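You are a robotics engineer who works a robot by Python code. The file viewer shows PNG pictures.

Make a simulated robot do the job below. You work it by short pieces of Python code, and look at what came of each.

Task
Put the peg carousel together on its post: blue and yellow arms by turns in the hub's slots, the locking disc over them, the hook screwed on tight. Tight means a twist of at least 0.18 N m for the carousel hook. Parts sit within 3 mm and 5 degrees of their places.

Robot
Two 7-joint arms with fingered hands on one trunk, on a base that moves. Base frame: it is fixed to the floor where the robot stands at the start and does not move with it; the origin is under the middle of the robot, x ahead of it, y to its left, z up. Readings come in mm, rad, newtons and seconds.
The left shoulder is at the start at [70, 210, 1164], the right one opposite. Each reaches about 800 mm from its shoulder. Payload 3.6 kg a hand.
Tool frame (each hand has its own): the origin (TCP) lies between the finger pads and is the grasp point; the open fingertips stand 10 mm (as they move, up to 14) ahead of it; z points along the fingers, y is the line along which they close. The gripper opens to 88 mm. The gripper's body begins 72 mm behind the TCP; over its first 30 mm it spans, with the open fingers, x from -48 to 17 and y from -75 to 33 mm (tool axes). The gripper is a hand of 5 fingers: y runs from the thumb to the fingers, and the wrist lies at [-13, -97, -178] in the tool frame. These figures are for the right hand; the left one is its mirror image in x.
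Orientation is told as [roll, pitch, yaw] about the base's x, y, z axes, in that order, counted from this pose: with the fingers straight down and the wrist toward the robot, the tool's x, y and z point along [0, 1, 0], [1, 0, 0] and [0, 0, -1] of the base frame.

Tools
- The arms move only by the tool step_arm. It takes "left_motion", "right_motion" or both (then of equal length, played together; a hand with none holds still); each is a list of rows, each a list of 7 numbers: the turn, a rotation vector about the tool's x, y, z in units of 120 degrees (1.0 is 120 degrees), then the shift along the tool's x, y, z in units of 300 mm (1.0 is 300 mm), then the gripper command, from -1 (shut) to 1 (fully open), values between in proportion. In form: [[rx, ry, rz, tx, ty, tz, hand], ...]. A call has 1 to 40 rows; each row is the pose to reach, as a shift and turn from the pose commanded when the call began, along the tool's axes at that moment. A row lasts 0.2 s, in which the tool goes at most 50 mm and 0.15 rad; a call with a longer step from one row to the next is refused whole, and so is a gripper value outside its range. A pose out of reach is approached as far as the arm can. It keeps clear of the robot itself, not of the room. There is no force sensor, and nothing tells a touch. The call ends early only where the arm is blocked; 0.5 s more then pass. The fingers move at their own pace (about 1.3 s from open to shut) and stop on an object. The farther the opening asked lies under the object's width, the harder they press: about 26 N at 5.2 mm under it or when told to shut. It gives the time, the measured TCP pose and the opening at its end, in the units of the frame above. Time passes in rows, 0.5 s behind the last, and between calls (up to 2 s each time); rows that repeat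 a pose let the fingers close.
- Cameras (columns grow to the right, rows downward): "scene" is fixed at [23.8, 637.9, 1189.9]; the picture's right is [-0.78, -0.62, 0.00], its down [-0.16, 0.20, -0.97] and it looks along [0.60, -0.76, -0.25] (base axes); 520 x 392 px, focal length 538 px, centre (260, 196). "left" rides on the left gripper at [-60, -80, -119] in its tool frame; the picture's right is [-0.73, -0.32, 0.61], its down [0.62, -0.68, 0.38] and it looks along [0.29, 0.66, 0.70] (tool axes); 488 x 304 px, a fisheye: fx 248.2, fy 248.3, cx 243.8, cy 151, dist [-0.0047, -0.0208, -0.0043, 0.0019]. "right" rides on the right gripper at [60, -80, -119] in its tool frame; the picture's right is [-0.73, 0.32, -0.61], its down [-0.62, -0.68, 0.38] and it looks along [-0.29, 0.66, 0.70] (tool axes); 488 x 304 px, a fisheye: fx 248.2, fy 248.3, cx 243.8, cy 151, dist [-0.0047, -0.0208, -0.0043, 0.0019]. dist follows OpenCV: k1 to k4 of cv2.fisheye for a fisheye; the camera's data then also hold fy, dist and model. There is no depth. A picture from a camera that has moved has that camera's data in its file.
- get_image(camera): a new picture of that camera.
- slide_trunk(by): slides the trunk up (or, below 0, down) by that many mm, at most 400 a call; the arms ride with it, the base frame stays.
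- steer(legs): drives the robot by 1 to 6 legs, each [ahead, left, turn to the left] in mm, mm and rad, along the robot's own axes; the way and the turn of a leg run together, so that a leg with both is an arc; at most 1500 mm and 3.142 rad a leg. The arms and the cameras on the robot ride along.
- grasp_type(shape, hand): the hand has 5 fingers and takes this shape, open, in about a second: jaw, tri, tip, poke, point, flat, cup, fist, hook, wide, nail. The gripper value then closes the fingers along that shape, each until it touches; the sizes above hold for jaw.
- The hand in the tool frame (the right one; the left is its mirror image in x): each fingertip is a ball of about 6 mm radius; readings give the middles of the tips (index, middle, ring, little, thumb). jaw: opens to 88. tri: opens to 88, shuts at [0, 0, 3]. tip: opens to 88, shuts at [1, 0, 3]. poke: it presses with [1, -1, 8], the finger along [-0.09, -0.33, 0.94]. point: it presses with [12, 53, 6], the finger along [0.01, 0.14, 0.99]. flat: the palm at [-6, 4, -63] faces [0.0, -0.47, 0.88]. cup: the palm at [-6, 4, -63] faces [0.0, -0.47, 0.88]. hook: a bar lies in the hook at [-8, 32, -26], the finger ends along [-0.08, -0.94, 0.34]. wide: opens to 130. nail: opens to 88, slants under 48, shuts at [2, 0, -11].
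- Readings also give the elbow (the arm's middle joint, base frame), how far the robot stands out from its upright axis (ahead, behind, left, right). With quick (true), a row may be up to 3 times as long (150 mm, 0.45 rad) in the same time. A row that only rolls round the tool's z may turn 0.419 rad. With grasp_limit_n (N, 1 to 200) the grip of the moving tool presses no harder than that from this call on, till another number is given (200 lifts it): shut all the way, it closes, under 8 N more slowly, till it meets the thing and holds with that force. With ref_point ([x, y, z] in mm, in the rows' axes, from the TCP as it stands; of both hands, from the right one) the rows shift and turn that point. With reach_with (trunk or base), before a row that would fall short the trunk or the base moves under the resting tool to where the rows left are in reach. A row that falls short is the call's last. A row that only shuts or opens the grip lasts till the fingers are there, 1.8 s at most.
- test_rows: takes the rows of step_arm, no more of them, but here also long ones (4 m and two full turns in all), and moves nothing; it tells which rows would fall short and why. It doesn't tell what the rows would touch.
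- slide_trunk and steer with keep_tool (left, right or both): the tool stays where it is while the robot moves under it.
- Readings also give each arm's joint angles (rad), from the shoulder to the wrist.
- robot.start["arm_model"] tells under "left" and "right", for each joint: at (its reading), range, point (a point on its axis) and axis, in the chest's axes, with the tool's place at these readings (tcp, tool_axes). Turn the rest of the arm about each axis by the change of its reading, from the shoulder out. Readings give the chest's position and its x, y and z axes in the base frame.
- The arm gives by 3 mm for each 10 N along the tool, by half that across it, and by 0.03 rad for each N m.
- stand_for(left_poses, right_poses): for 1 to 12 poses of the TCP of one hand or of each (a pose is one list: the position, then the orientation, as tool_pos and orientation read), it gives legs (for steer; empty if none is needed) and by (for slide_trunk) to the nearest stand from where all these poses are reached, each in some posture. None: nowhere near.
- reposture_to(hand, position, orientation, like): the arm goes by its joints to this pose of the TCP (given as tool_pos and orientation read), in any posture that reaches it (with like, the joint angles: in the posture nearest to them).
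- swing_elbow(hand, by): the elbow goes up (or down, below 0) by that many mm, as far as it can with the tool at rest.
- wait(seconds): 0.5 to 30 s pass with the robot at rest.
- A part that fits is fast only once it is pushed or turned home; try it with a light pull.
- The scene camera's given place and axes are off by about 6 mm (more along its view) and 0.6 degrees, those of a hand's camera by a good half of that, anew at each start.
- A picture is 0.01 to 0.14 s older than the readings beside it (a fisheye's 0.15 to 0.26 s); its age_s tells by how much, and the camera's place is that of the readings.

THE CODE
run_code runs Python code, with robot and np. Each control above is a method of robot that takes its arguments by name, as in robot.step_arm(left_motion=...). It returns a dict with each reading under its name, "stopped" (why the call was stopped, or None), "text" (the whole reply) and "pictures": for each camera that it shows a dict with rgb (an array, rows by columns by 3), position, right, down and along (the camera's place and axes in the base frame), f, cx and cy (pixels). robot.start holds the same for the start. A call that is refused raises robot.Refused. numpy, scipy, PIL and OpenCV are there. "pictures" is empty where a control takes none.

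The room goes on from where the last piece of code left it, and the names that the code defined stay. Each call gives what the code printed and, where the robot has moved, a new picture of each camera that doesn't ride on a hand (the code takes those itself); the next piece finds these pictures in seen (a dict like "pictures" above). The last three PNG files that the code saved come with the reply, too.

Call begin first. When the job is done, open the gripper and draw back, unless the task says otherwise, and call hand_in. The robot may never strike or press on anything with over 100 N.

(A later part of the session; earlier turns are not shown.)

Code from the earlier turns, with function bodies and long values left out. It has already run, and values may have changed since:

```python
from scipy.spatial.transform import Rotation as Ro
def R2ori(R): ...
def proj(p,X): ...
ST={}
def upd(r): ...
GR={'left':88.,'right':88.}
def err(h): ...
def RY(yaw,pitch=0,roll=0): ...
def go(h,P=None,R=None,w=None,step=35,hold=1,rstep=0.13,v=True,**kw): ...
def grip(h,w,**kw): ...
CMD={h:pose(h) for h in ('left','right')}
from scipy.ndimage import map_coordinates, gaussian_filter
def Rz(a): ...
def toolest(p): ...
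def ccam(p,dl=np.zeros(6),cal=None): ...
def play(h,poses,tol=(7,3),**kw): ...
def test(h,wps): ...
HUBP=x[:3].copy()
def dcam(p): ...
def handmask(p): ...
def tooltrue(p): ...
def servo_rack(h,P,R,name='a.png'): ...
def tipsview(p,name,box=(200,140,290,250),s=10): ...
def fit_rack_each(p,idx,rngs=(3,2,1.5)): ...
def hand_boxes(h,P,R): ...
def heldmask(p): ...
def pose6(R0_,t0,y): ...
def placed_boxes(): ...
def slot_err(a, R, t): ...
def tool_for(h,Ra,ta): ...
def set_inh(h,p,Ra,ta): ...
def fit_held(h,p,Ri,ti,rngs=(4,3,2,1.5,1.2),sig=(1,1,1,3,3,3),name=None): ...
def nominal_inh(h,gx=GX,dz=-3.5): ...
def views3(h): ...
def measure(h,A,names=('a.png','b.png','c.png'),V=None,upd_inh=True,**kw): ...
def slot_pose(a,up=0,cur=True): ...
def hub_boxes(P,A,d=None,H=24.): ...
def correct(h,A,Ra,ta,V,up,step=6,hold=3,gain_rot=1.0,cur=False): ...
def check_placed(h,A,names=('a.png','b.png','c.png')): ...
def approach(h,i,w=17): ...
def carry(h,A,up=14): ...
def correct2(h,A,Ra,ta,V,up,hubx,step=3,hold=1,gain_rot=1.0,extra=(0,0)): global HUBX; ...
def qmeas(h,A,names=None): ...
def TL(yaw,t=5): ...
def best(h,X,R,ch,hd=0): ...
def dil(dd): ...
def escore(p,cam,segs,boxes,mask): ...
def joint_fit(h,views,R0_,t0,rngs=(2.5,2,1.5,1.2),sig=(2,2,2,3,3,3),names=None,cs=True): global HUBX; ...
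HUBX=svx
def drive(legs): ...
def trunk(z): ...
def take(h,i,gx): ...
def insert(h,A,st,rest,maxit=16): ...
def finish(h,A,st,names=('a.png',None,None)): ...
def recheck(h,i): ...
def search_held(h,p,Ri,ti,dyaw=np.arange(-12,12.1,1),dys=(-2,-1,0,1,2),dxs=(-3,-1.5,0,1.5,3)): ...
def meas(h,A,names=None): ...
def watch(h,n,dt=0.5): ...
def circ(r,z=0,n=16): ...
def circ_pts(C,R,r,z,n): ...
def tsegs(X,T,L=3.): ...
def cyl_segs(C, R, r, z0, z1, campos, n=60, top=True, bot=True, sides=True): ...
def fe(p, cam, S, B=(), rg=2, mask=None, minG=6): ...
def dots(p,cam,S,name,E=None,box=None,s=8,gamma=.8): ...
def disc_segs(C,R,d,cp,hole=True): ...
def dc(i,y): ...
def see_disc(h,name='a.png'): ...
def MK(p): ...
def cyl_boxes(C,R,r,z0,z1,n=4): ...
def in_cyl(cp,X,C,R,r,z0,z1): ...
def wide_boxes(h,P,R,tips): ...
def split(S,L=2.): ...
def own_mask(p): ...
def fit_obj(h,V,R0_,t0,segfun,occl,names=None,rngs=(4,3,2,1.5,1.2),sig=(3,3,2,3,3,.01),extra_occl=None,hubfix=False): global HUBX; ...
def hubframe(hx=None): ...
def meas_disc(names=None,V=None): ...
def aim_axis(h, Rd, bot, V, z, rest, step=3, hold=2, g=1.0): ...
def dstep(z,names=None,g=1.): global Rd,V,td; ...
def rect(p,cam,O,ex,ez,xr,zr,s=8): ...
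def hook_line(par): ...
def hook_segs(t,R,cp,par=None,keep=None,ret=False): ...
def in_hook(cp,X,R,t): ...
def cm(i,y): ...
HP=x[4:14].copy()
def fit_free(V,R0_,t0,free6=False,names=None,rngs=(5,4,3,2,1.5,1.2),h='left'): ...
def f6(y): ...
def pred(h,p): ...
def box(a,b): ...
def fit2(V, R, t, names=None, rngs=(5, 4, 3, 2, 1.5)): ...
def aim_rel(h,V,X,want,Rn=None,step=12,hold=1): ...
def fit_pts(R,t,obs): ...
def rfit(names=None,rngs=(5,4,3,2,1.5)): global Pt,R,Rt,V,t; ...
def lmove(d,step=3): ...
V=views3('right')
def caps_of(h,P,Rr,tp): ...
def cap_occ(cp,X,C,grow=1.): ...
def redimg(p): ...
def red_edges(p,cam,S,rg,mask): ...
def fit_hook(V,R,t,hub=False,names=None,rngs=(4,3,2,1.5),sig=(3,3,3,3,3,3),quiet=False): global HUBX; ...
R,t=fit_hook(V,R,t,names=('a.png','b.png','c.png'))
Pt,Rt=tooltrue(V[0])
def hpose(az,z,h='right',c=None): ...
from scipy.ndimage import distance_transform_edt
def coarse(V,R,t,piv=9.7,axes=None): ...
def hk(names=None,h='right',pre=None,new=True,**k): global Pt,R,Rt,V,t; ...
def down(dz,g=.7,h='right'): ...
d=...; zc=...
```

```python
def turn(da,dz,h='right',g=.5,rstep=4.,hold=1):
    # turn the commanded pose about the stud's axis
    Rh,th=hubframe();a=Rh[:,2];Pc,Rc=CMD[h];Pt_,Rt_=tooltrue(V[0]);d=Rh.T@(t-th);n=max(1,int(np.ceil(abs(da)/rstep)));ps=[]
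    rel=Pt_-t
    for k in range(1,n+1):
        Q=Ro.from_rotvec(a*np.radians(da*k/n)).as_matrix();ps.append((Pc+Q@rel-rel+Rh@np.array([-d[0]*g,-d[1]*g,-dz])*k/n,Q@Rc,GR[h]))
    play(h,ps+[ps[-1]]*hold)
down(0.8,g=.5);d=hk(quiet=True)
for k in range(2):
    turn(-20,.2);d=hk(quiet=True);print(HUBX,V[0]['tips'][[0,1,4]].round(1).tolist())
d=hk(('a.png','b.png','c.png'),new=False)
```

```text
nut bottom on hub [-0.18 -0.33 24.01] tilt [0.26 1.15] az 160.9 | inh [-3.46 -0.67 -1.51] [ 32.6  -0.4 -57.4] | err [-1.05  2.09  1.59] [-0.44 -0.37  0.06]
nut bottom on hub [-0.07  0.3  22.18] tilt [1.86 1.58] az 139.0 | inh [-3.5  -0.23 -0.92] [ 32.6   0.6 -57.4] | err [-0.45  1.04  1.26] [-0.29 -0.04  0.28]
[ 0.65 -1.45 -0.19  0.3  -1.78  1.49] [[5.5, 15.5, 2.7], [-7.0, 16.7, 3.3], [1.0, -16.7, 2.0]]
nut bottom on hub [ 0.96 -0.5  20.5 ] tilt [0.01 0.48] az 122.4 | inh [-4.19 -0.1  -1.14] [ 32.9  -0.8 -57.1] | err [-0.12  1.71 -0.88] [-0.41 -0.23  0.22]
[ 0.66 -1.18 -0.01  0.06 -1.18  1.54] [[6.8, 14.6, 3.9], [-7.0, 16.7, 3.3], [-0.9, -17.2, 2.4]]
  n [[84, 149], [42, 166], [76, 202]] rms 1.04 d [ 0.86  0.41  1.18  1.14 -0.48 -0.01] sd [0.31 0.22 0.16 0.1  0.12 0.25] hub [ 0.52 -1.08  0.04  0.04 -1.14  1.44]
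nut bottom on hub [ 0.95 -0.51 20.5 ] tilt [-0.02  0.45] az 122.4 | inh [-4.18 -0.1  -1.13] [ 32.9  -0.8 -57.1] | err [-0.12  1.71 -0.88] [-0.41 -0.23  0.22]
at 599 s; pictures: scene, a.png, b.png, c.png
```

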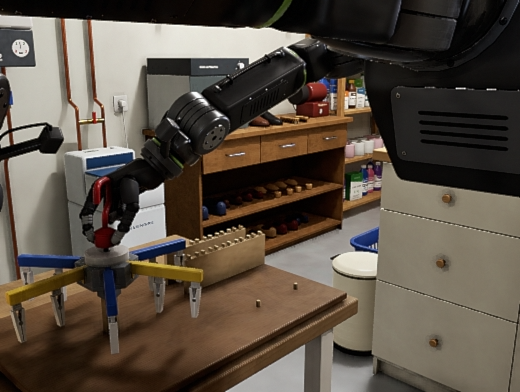

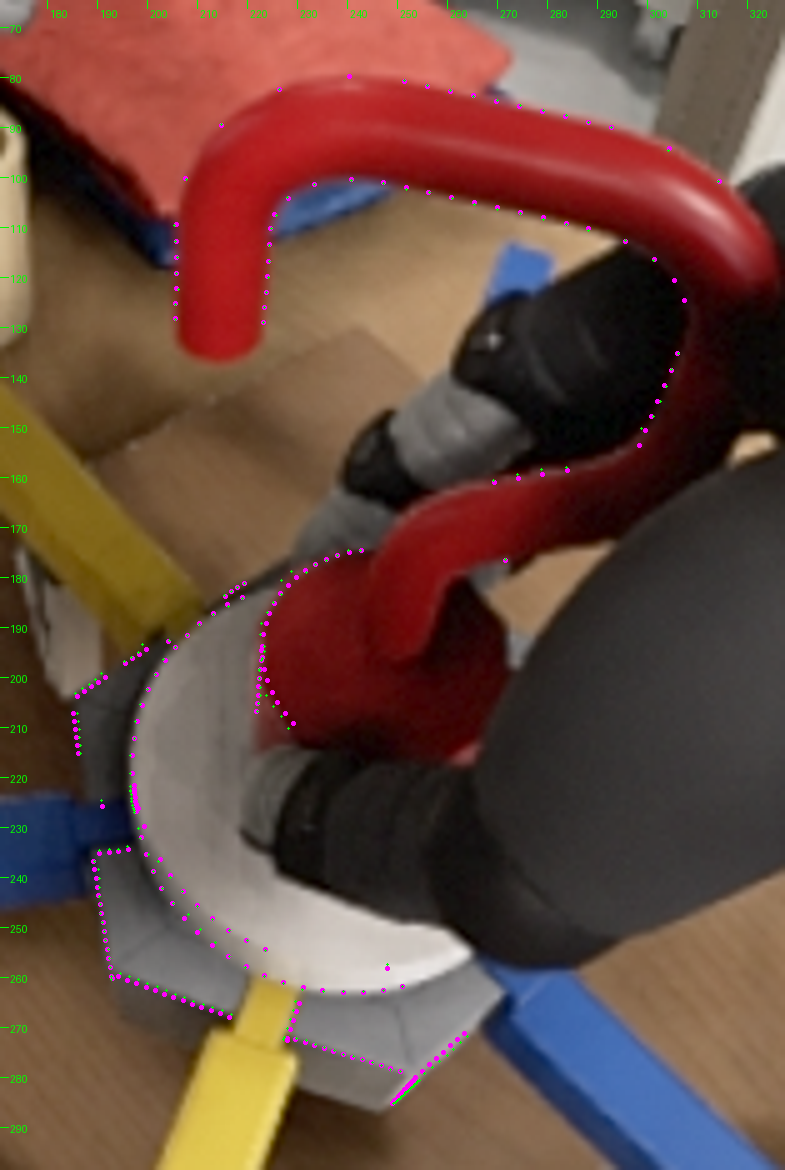

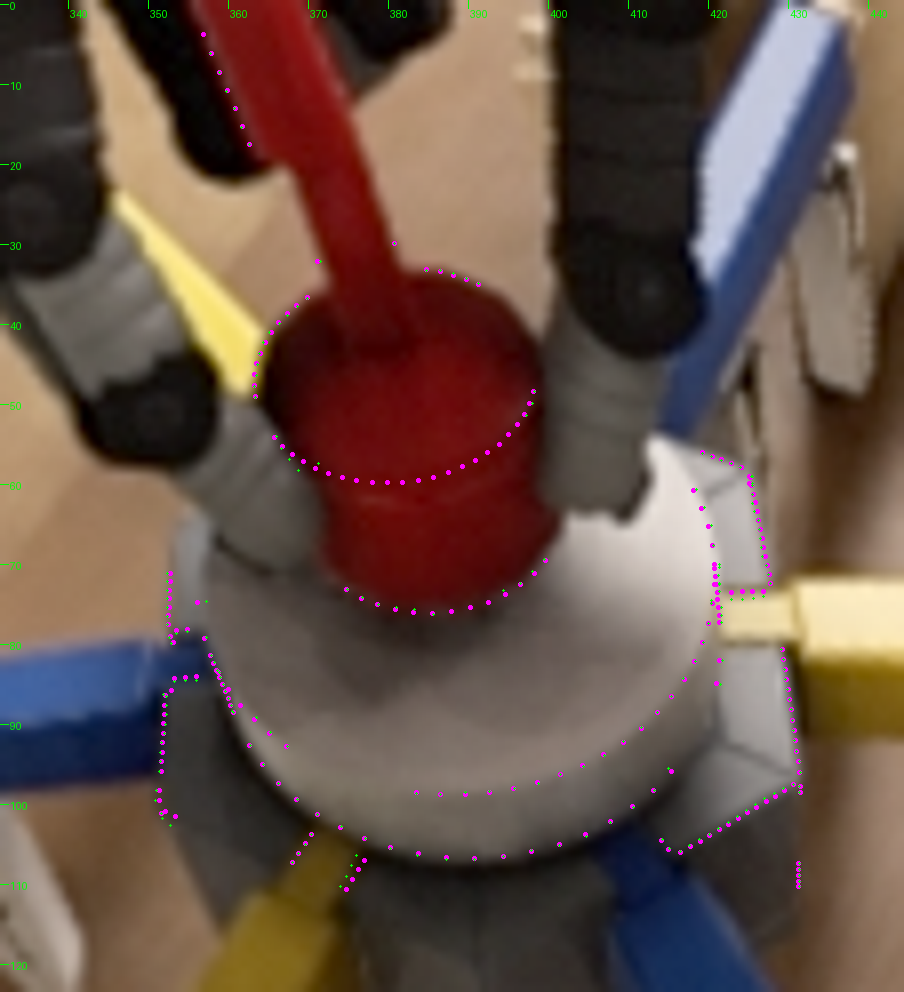

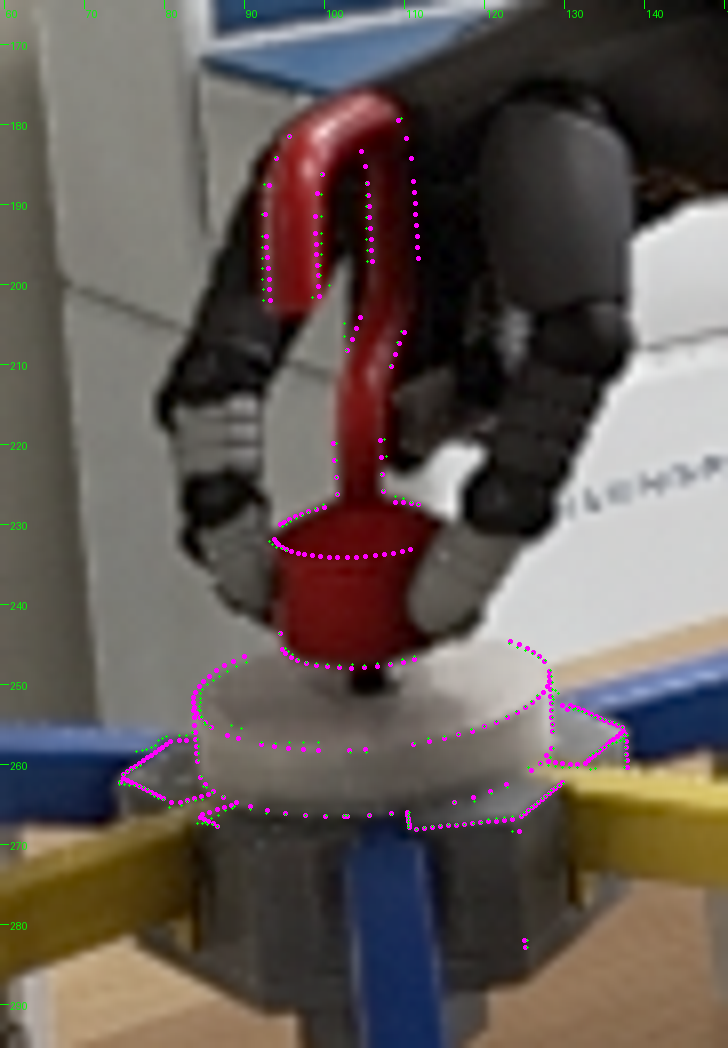

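```python
zc=d[2]
for k in range(5):
    down(1.2,g=.4);zc-=1.2
    d=hk(quiet=True);print('   cmd z',round(zc,1),'lag',round(d[2]-zc,1),HUBX)
    if d[2]-zc>2.2 or d[2]<16.5: break
```

```text
nut bottom on hub [ 1.05 -0.49 20.31] tilt [0.19 0.32] az 122.4 | inh [-4.17 -0.21 -1.23] [ 32.9  -0.8 -57.1] | err [0.24 1.42 0.33] [-0.31 -0.18  0.22]
   cmd z 19.3 lag 1.0 [ 0.47 -1.07  0.15 -0.03 -1.3   1.46]
nut bottom on hub [ 0.27  0.03 18.8 ] tilt [0.04 0.4 ] az 122.6 | inh [-4.28 -0.11 -1.1 ] [ 33.   -0.7 -57. ] | err [0.54 2.43 0.44] [-0.31 -0.18  0.22]
   cmd z 18.1 lag 0.7 [ 0.24 -1.03  0.02 -0.02 -1.11  1.16]
nut bottom on hub [ 0.26  0.01 18.7 ] tilt [0.52 0.65] az 121.6 | inh [-4.15 -0.24 -1.65] [ 33.   -0.3 -57. ] | err [0.63 2.54 1.54] [-0.38 -0.15  0.33]
   cmd z 16.9 lag 1.8 [ 0.09 -1.08  0.03  0.04 -1.22  1.11]
nut bottom on hub [ 0.13  0.12 18.6 ] tilt [0.74 0.51] az 121.9 | inh [-3.93 -0.4  -1.33] [ 32.8  -0.3 -57.2] | err [0.31 1.15 1.45] [-0.34 -0.26  0.33]
   cmd z 15.7 lag 2.9 [ 0.04 -1.2  -0.05  0.15 -1.41  1.25]
at 602 s; pictures: scene
```

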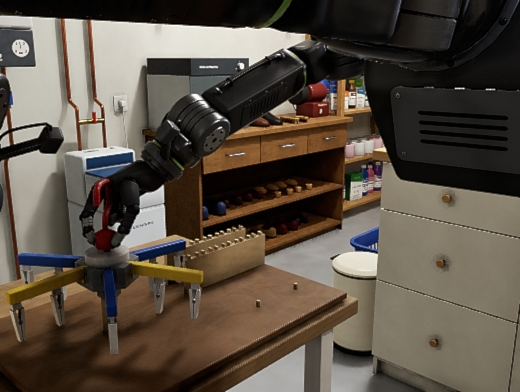

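```python
print(test('right',[(lambda Q:(t+Q@(CMD['right'][0]-t),Q@CMD['right'][1]))(Rz(-a)) for a in (20,40,50,60,70)]))
for k in range(3):
    turn(-17,-.3 if k==0 else .1,g=.3);d=hk(quiet=True);print(HUBX,V[0]['tips'][[0,1,4]].round(1).tolist())
    if d[2]<15.5: break
d=hk(('a.png','b.png','c.png'),new=False)
```

```text
every row is in reach
right fingertips at the last pose, as now bent (base frame): [[637.0, 228.0, 950.0], [631.0, 218.0, 943.0], [585.0, 203.0, 984.0], [576.0, 196.0, 982.0], [611.0, 246.0, 947.0]]
nut bottom on hub [ 0.85  0.25 16.31] tilt [0.13 0.1 ] az 107.6 | inh [-4.31  0.01 -1.3 ] [ 32.8  -1.  -57.2] | err [-1.25  0.63 -1.78] [-0.07 -0.1   0.14]
[-0.25 -0.97 -0.08  0.27 -1.44 -1.35] [[7.3, 14.3, 2.5], [-6.0, 17.0, 2.6], [-1.1, -17.8, 1.3]]
nut bottom on hub [ 0.68  0.25 16.52] tilt [0.02 0.76] az 88.5 | inh [-4.54  0.04 -1.  ] [ 33.3   0.1 -56.7] | err [-0.18  0.94 -0.21] [ 0.06 -0.02  0.18]
[ 0.19 -0.62 -0.07  0.7  -0.18 -2.75] [[7.3, 14.3, 2.5], [-7.5, 17.0, 2.9], [-0.4, -17.9, 1.6]]
nut bottom on hub [ 0.84 -0.12 16.61] tilt [-0.13  0.97] az 73.0 | inh [-4.3   0.47 -1.25] [ 33.1  -0.6 -56.9] | err [ 1.46  2.01 -1.61] [-0.1  -0.    0.39]
[ 0.12 -0.91 -0.17  0.82 -0.4  -3.05] [[7.3, 14.3, 2.5], [-7.5, 17.0, 2.9], [-0.4, -17.9, 1.6]]
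  n [[85, 110], [53, 175], [97, 174]] rms 1.0 d [ 0.55 -0.12  0.33 -0.54 -0.77  1.34] sd [0.31 0.22 0.14 0.11 0.15 0.28] hub [ 0.22 -0.97 -0.21  0.83 -0.39 -3.07]
nut bottom on hub [ 0.83 -0.12 16.61] tilt [-0.13  0.98] az 73.0 | inh [-4.3   0.47 -1.24] [ 33.1  -0.6 -56.9] | err [ 1.46  2.01 -1.61] [-0.1  -0.    0.39]
at 606 s; pictures: scene, a.png, b.png, c.png
```

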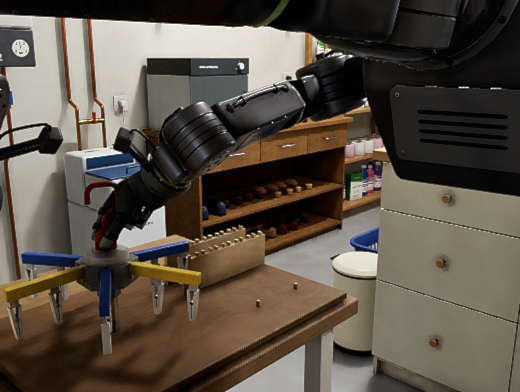

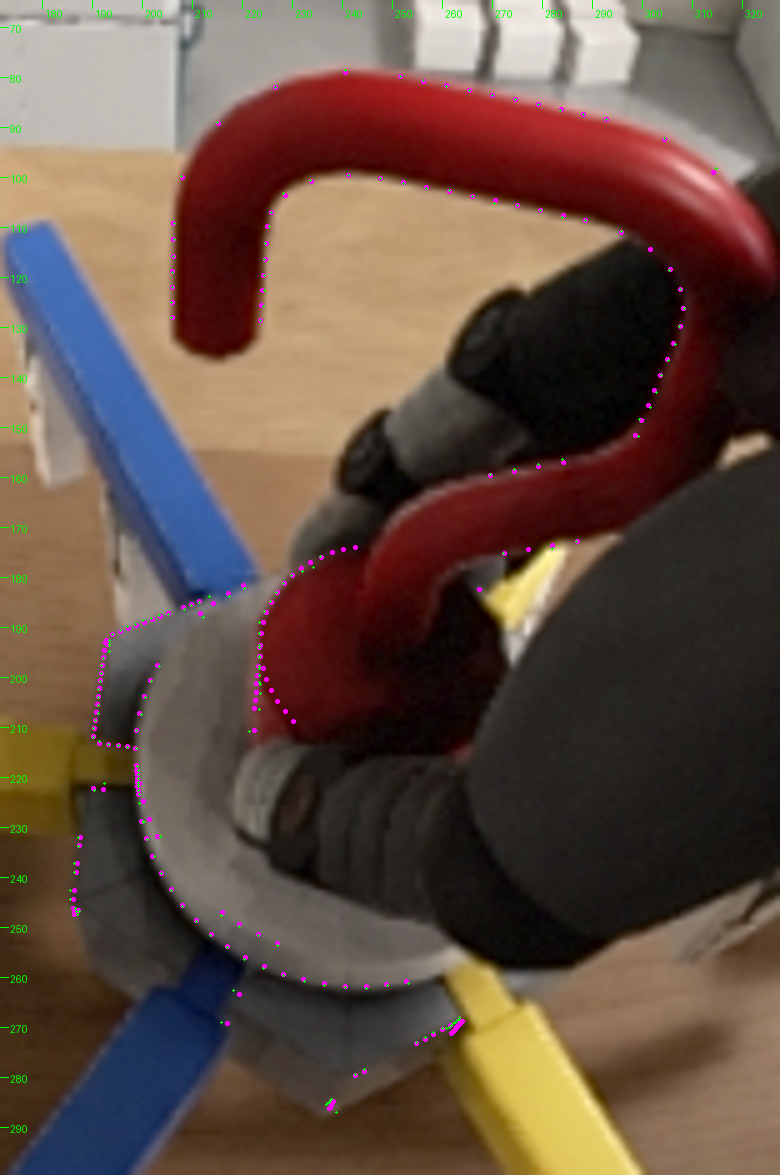

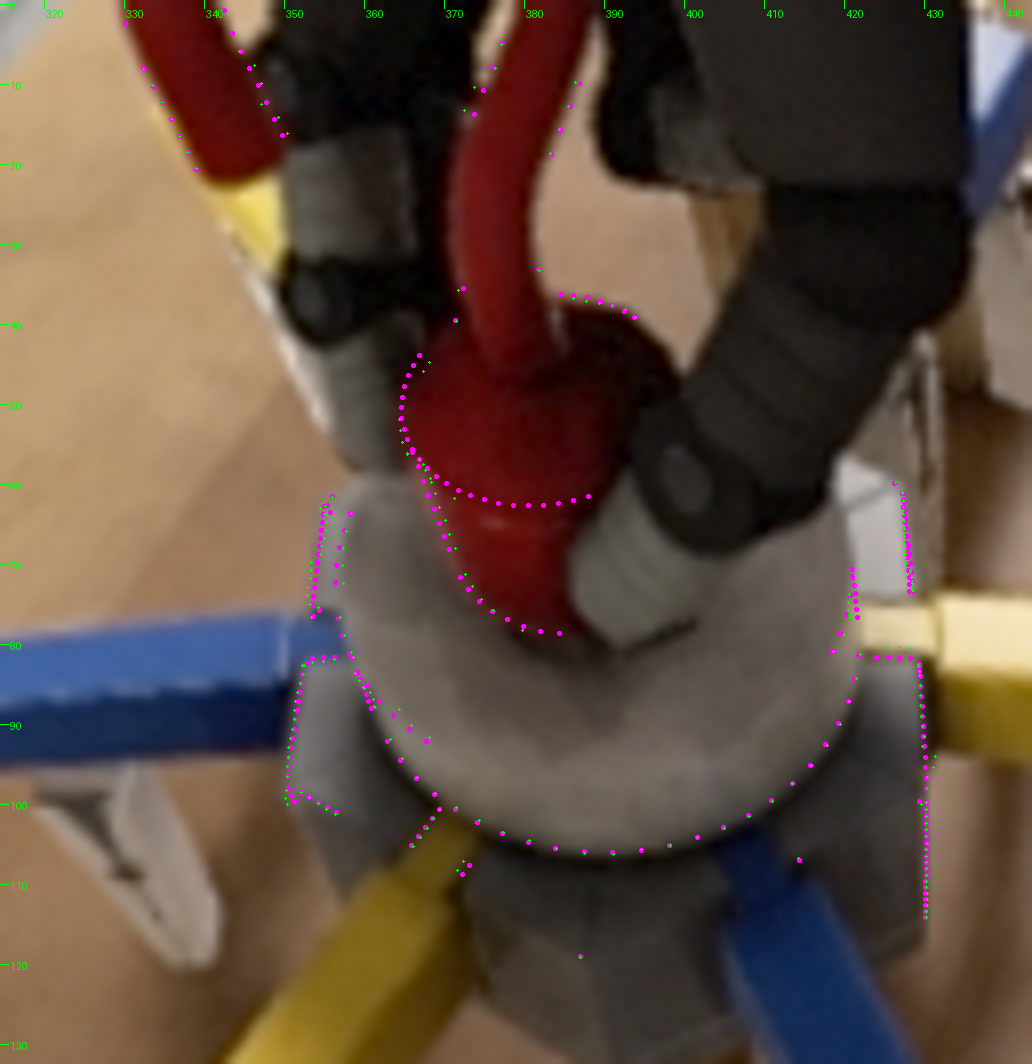

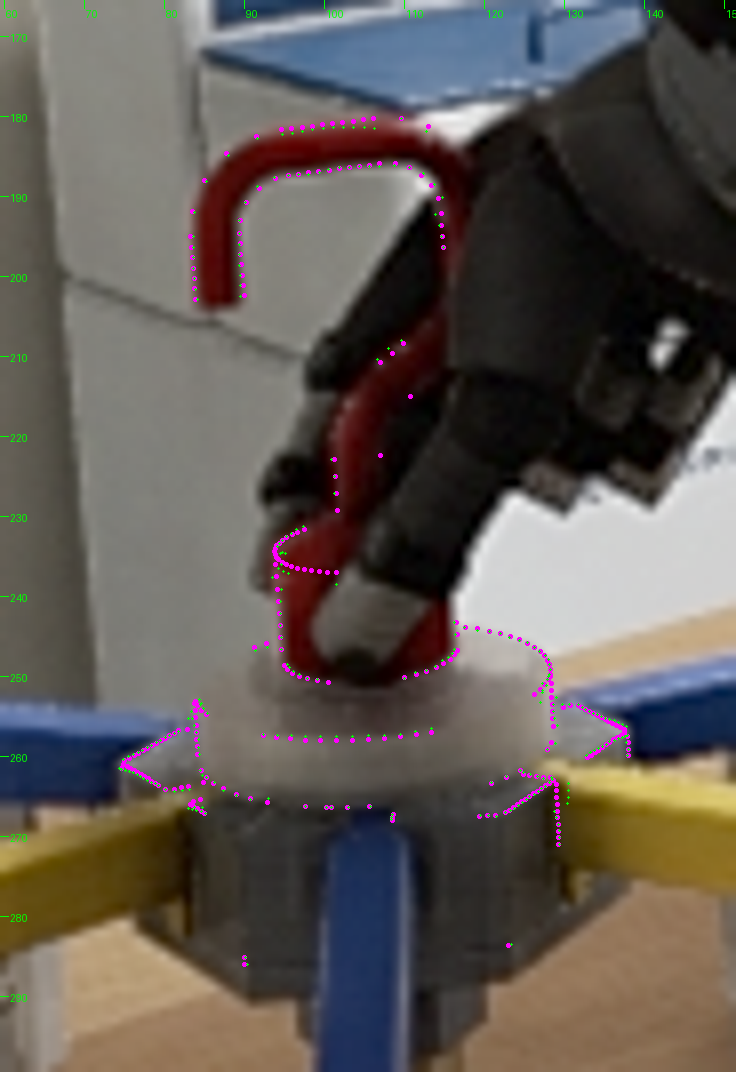

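```python
grip('right',34,grasp_limit_n=20)
Rs,ts=R.copy(),t.copy()
d=hk(pre=(Rs,ts),quiet=True);print(HUBX)
grip('right',56)
d=hk(('a.png','b.png','c.png'),pre=(R,t),quiet=True);print(HUBX)
```

```text
right at [622.5 229.2 948.4] [ 33.29   0.   -26.87] err [ 0.06  0.61 -0.81] [-0.1   0.    0.28] w 35.6
nut bottom on hub [ 0.46  0.13 16.62] tilt [0.28 0.5 ] az 72.8 | inh [-3.22 -0.17  0.16] [ 33.3  -0.1 -56.7] | err [ 0.06  0.61 -0.81] [-0.1   0.    0.28]
[ 0.5  -0.7  -0.3   0.27 -0.28 -1.86]
right at [622.6 229.2 948.4] [ 33.29   0.   -26.87] err [ 0.16  0.61 -0.81] [-0.1   0.    0.28] w 53.2
nut bottom on hub [ 0.74  0.03 16.47] tilt [0.31 0.42] az 72.5 | inh [-3.25 -0.05  0.17] [ 33.3  -0.2 -56.7] | err [ 0.16  0.61 -0.81] [-0.1   0.    0.28]
[ 0.43 -0.64 -0.3   0.14 -0.42 -1.87]
at 609 s; pictures: scene, a.png, b.png, c.png
```

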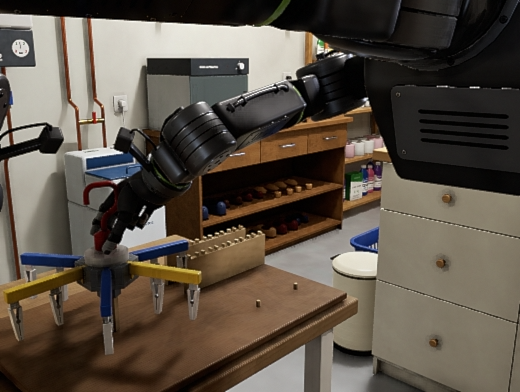

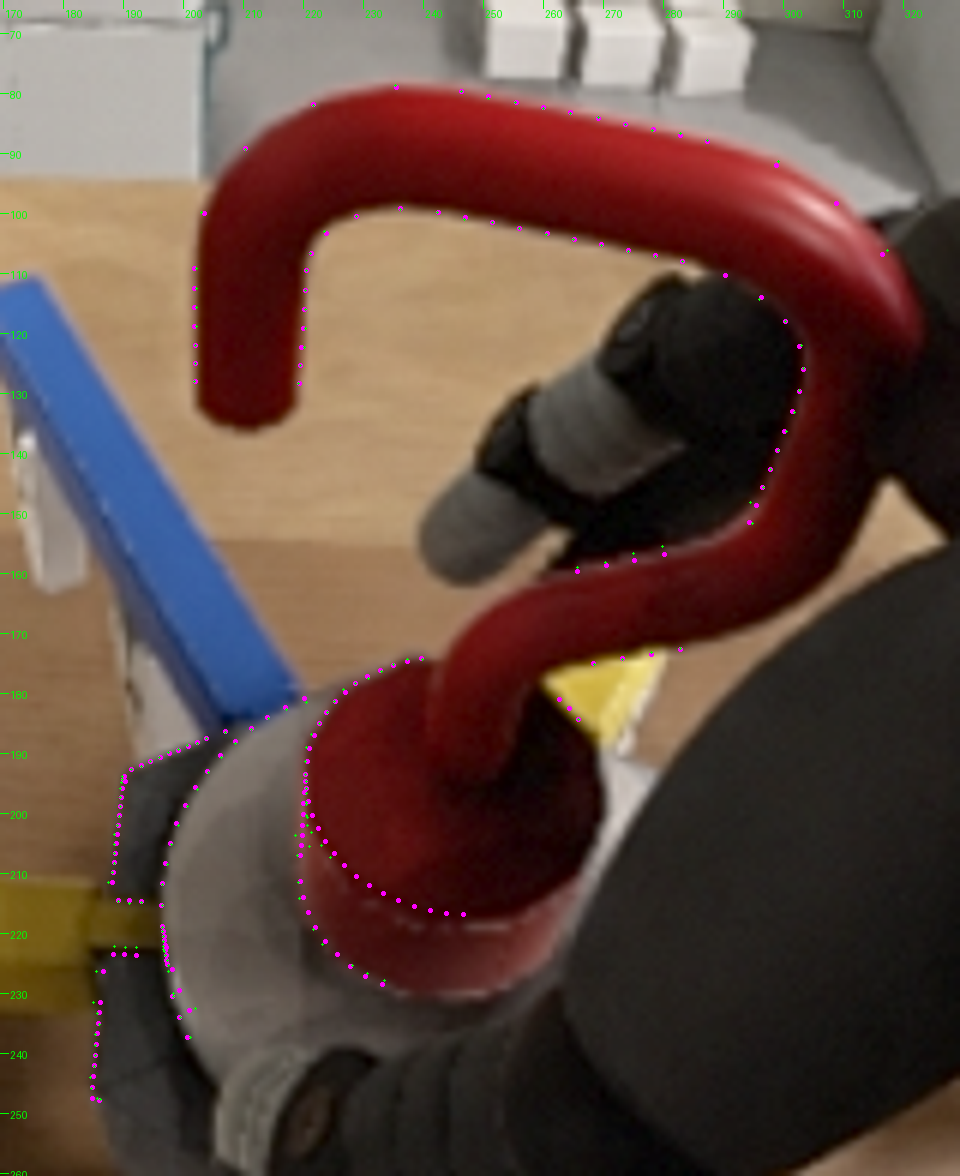

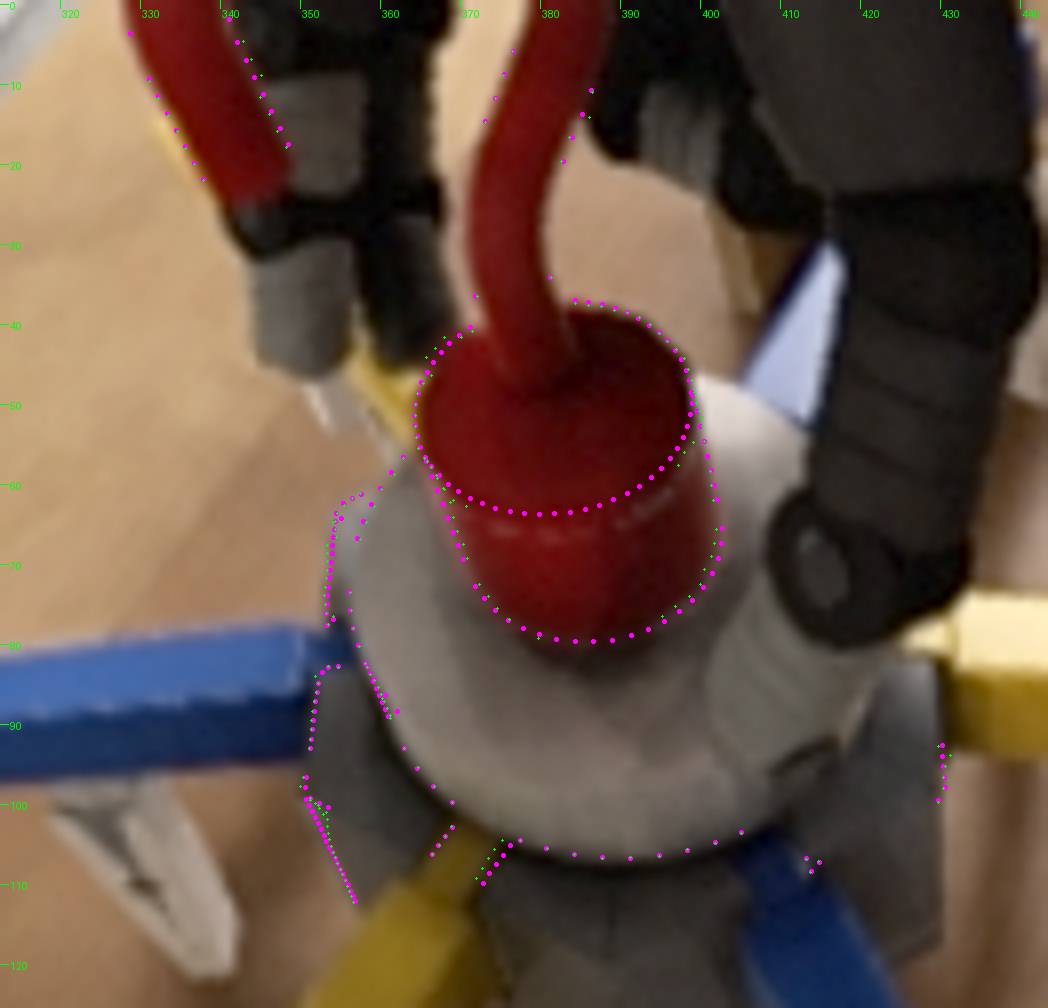

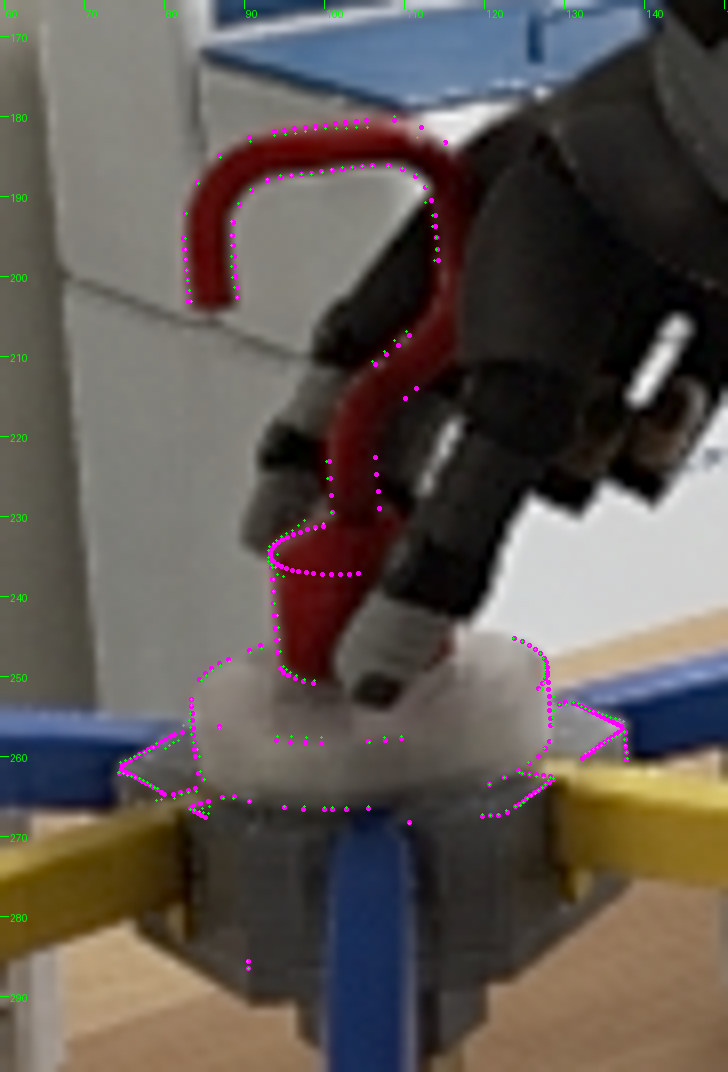

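```python
sdir=R[:,0].copy();Rs,ts=R.copy(),t.copy()
go('right',CMD['right'][0]-sdir*30+[0,0,18],step=6,hold=0)
go('right',CMD['right'][0]-sdir*60+[0,0,40],step=20,hold=0)
print(test('right',[(HUBP+[20,-170,70],RY(10,0,15)),(HUBP+[70,-185,55],RY(35))]))
go('right',HUBP+[20,-170,70],RY(10,0,15),w=26)
go('right',HUBP+[70,-185,55],RY(35),hold=2)
d=hk(('a.png','b.png','c.png'),pre=(Rs,ts));print(HUBX)
```

```text
right at [612.1 202.9 966.2] [ 33.29   0.   -26.87] err [-1.33  2.92 -1.13] [-0.1   0.    0.28] w 53.2
right at [ 595.3  145.8 1007.4] [ 33.29   0.   -26.87] err [-0.11  3.05 -0.17] [-0.1   0.    0.28] w 53.2
every row is in reach
right fingertips at the last pose, as now bent (base frame): [[715.0, 73.0, 973.0], [724.0, 59.0, 973.0], [699.0, 26.0, 1022.0], [704.0, 17.0, 1028.0], [663.0, 26.0, 974.0]]
right at [641.7  62.7 989.6] [14.84 -0.06  9.97] err [ 0.06  3.75 -0.91] [-0.15 -0.08 -0.03] w 26.6
right at [692.9  47.5 975.8] [-0.23  0.   35.12] err [1.26 3.55 0.29] [-0.19 -0.13  0.12] w 26.7
  n [[50, 257], [95, 202], [158, 185]] rms 0.91 d [ 0.17  0.07  0.08 -0.17  0.01 -0.47] sd [0.29 0.21 0.13 0.19 0.2  0.43] hub [ 0.32 -0.72 -0.21 -0.13 -0.47 -1.59]
nut bottom on hub [ 0.49  0.15 16.4 ] tilt [0.3  0.38] az 73.0 | inh [189.58  46.48  28.83] [  0.4   0.2 -89.6] | err [1.26 3.55 0.29] [-0.19 -0.13  0.12]
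[ 0.32 -0.72 -0.21 -0.13 -0.47 -1.59]
at 616 s; pictures: scene, a.png, b.png, c.png
```

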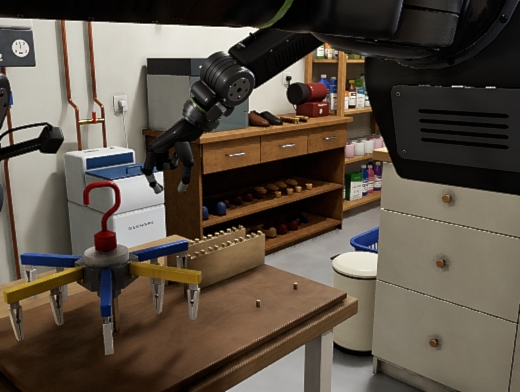

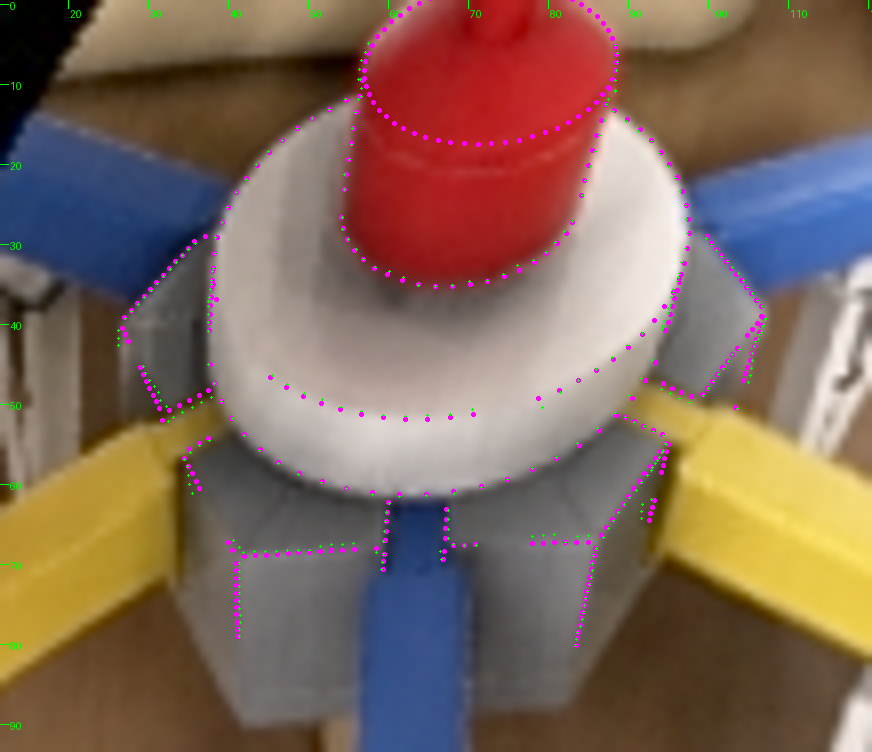

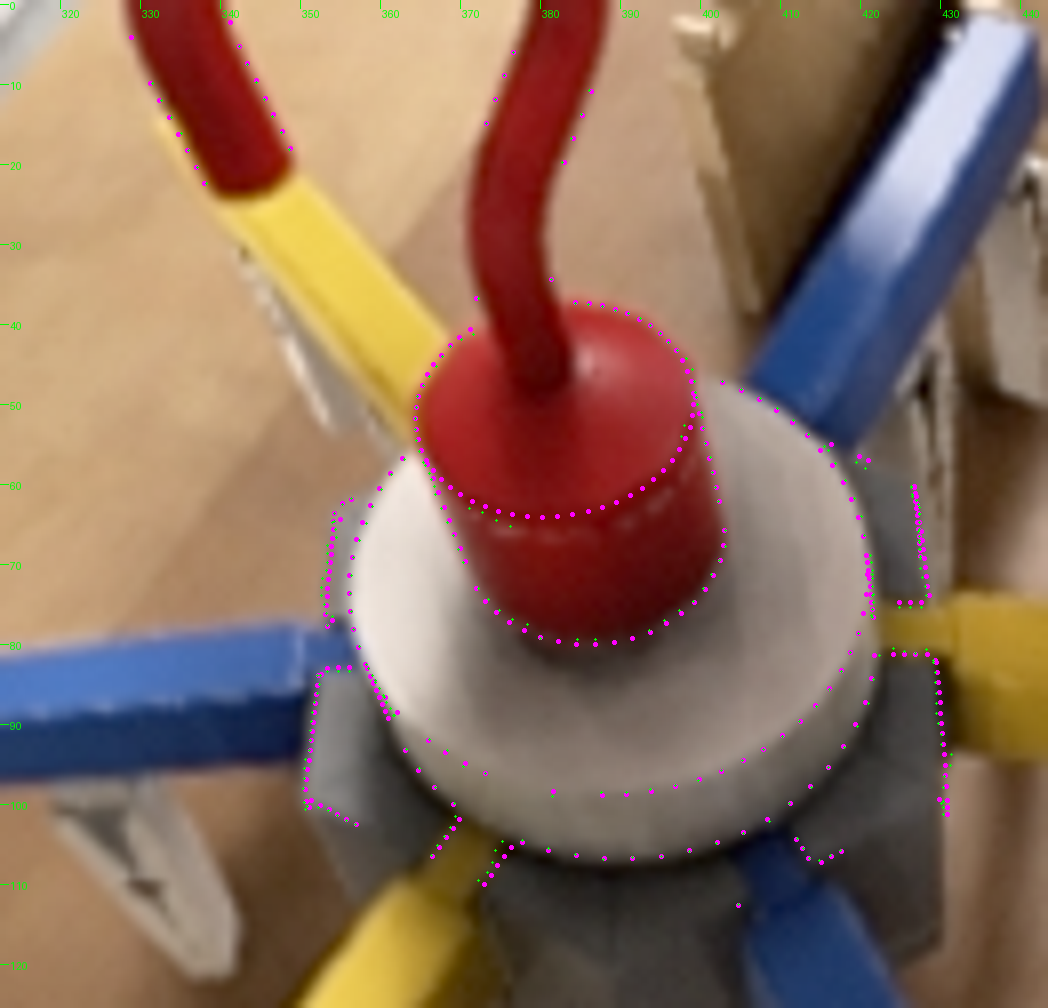

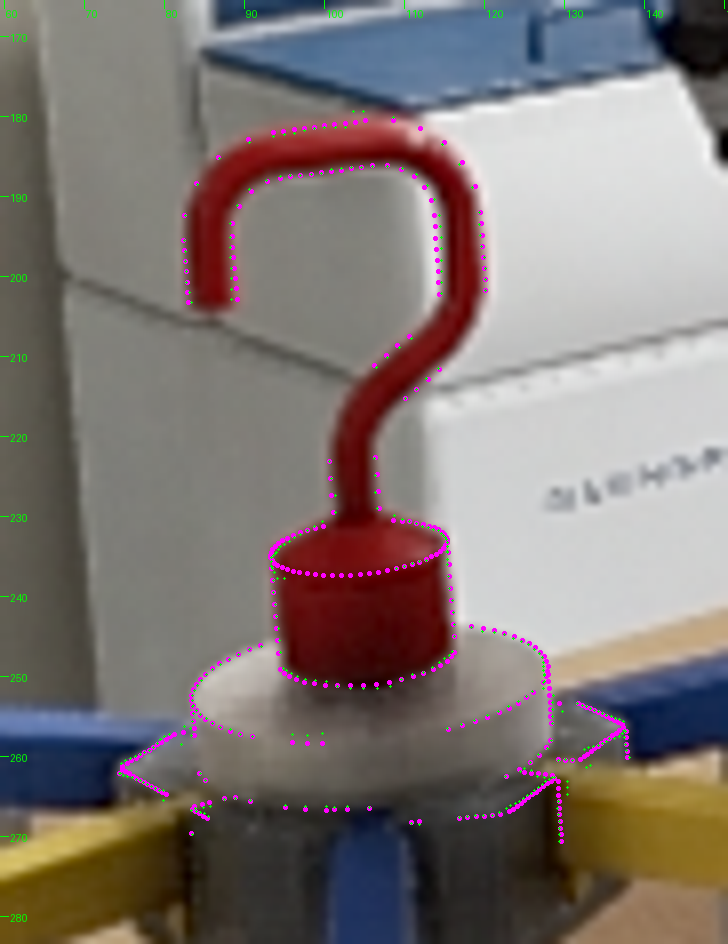

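```python
TOP0=t+R@[0,0,HP[4]];HUB0=HUBX.copy();print(TOP0)
def azof(R): return np.degrees(np.arctan2(R[1,0],R[0,0]))
def bar(): return t+R@[0,0,HP[4]]
def hk2(h='left',names=None,pre=None,quiet=True):
    global V,R,t,Pt,Rt
    V=views3(h);R0_,t0_=(R,t) if pre is None else pre
    R,t=fit_hook(V,*coarse2(V,R0_,t0_),hub=True,names=names,quiet=quiet,sig=(1.5,1.5,2,2,2,6))
    Pt,Rt=tooltrue(V[0]);Rh,th=hubframe();d=Rh.T@(t-th);a=Rh.T@R;yw=np.degrees(R2ori(Rt))[2]
    print('nut',d.round(2),'tilt',np.degrees(a[:2,2]).round(1),'az',round(azof(R),1),'| bar in tool',(Rt.T@(bar()-Pt)).round(1),'twist',round((azof(R)-yw)%180-90,1),'| top off',(bar()-TOP0)[:2].round(1),'hub',HUBX.round(1),'| err',err(h)[0].round(1),err(h)[1].round(2),'w',ST[h+'_gripper_width']);return d
def coarse2(V,R,t,rng=24):
    L=hook_line(HP)[0][8:];allc=[];D=[]
    for p in V:
        if p['cam']!='scene': allc+=caps_of(p['cam'],*toolest(p),p['tips'])
        m=redimg(p)>.25;D.append(distance_transform_edt(~m)-distance_transform_edt(m))
    cams=[dcam(p) if p['cam']!='scene' else ccam(p) for p in V];ks=[~cap_occ(c['position'],L@R.T+t,allc,2) for c in cams]
    def cost(a):
        X=L@(R@Rz(a)).T+t;s=0
        for c,k,Dd in zip(cams,ks,D):
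            if not k.any(): continue
            uv=proj(c,X[k]);mm=np.linalg.norm(X[k]-c['position'],axis=1)/c['f'];ok=(uv[:,0]>2)&(uv[:,1]>2)&(uv[:,0]<Dd.shape[1]-3)&(uv[:,1]<Dd.shape[0]-3)
            d=np.clip(map_coordinates(Dd,uv[:,::-1].T,order=1,mode='nearest')*mm+3.8,0,14);s+=np.log1p((np.where(ok,d,1)/2)**2).sum()
        return s+(a/15)**2
    return R@Rz(min(np.arange(-rng,rng+1,2.),key=cost)),t
yaw=azof(R)-90
go('left',HUBP+[10,135,150],RY(yaw),w=30)
go('left',TOP0+[0,0,35],RY(yaw),step=25)
go('left',TOP0+[0,0,14],RY(yaw),step=8,hold=2)
d=hk2(names=('a.png','b.png','c.png'),quiet=False)
```

```text
[ 622.07  229.19 1025.55]
left at [ 628.9  365.  1069.2] [ -0.11   0.06 -17.25] err [-2.74  1.05 -1.31] [-0.09  0.09 -0.29] w 27.4
left at [ 621.7  230.8 1058.3] [ -0.4   -0.17 -17.07] err [-0.37  1.61 -2.25] [-0.43 -0.05 -0.12] w 27.9
left at [ 620.4  230.7 1038.1] [ -0.4   -0.29 -17.19] err [-1.67  1.51 -1.45] [-0.47 -0.16 -0.24] w 27.9
  n [[113, 264], [48, 250], [143, 210]] rms 0.97 d [-0.12  0.16 -0.    0.57  0.34  1.8 ] sd [0.28 0.21 0.13 0.11 0.12 0.39] hub [ 0.18 -0.55 -0.12 -0.23 -0.26 -1.65]
nut [ 0.46  0.11 16.31] tilt [ 0.4 -0.3] az 72.9 | bar in tool [-2.4  0.  13.1] twist 0.1 | top off [ 0.4 -0.7] hub [ 0.2 -0.6 -0.1 -0.2 -0.3 -1.7] | err [-1.7  1.5 -1.5] [-0.47 -0.16 -0.24] w 27.9
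at 620 s; pictures: scene, a.png, b.png, c.png
```

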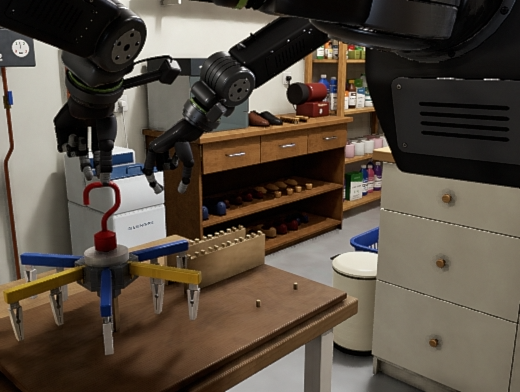

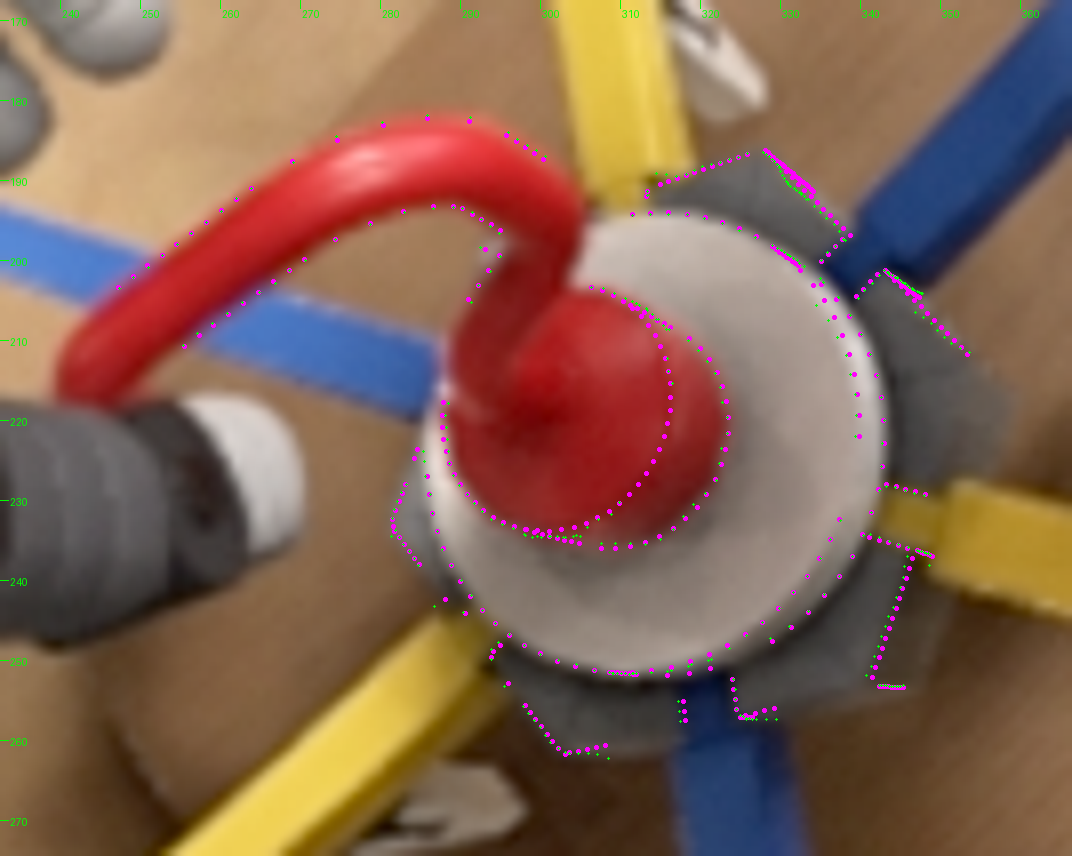

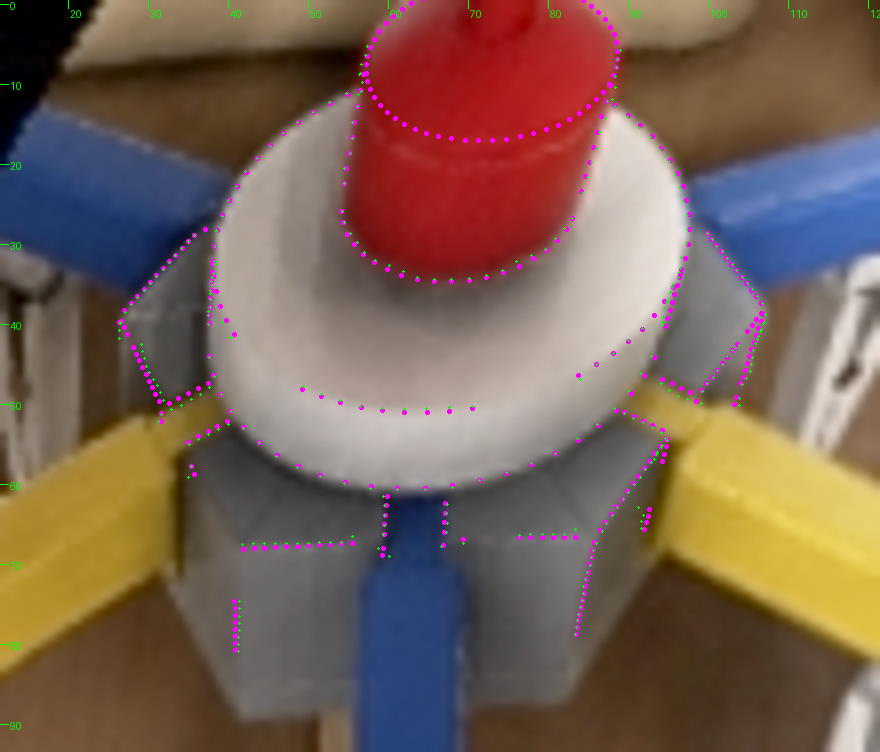

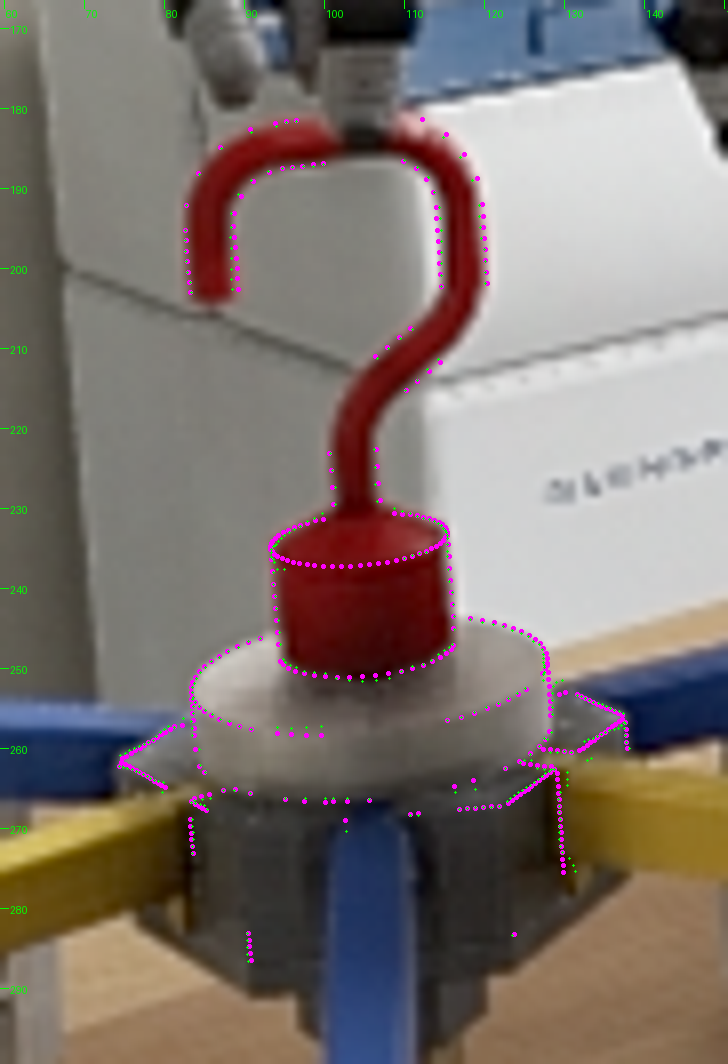

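```python
def seat(h='left',want=(0,0,1.5),n=3):
    for k in range(n):
        aim_rel(h,V,bar(),want,step=5,hold=2);d=hk2(h)
        if np.abs(Rt.T@(bar()-Pt)-want).max()<1.1: break
    return d
def spin(da,dz,h='left',g=.5,rstep=6.,hold=1):
    Pc,Rc=CMD[h];rel=Pt-bar();n=max(1,int(np.ceil(abs(da)/rstep)));ps=[];c=np.r_[(TOP0-bar())[:2]*g,-dz]
    for k in range(1,n+1):
        Q=Rz(da*k/n);ps.append((Pc+Q@rel-rel+c*k/n,Q@Rc,GR[h]))
    play(h,ps+[ps[-1]]*hold)
d=seat()
grip('left',12,grasp_limit_n=14);grip('left',0,grasp_limit_n=14);go('left',hold=1,v=False)
d=hk2();print(V[0]['tips'][[0,1,4]])
spin(-30,.3);d=hk2(pre=(R@Rz(-30),t),names=('a.png','b.png','c.png'));print(V[0]['tips'][[0,1,4]])
```

```text
nut [ 0.46  0.08 16.29] tilt [ 0.7 -0.2] az 72.8 | bar in tool [-0.6 -0.   2.1] twist 0.0 | top off [ 0.7 -0.9] hub [ 0.1 -0.4 -0.1 -0.  -0.3 -1.6] | err [ 0.9  2.  -1.6] [-0.32 -0.08 -0.18] w 27.9
left at [ 622.4  228.6 1026.5] [ -0.29  -0.29 -17.07] err [ 0.98  1.86 -1.47] [-0.36 -0.19 -0.12] w 12.4
left at [ 622.4  228.7 1026. ] [ -0.29  -0.17 -17.13] err [ 0.98  1.96 -1.97] [-0.32 -0.08 -0.18] w 1.2
nut [ 0.49  0.09 16.35] tilt [ 0.7 -0.3] az 73.0 | bar in tool [-0.7  0.8  1.1] twist 0.2 | top off [ 1.4 -1.1] hub [ 0.2 -0.5 -0.   0.   0.  -1.1] | err [ 1.   2.  -1.9] [-0.32 -0.08 -0.12] w 1.1
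[[-6.5  8.7  3.9]
 [ 7.3  8.   4.1]
 [-0.7 -6.   3.6]]
nut [ 0.49  0.25 16.29] tilt [ 0.4 -0.1] az 50.6 | bar in tool [-0.9 -0.   1. ] twist 7.6 | top off [ 0.4 -0.8] hub [ 0.2 -0.5 -0.1  0.1 -0.3 -3.2] | err [ 1.2  1.4 -1.4] [-0.53 -0.18 -0.03] w 0.9
[[-6.5  8.7  3.9]
 [ 7.   7.2  2.7]
 [-0.8 -8.2  3.2]]
at 626 s; pictures: scene, a.png, b.png, c.png
```

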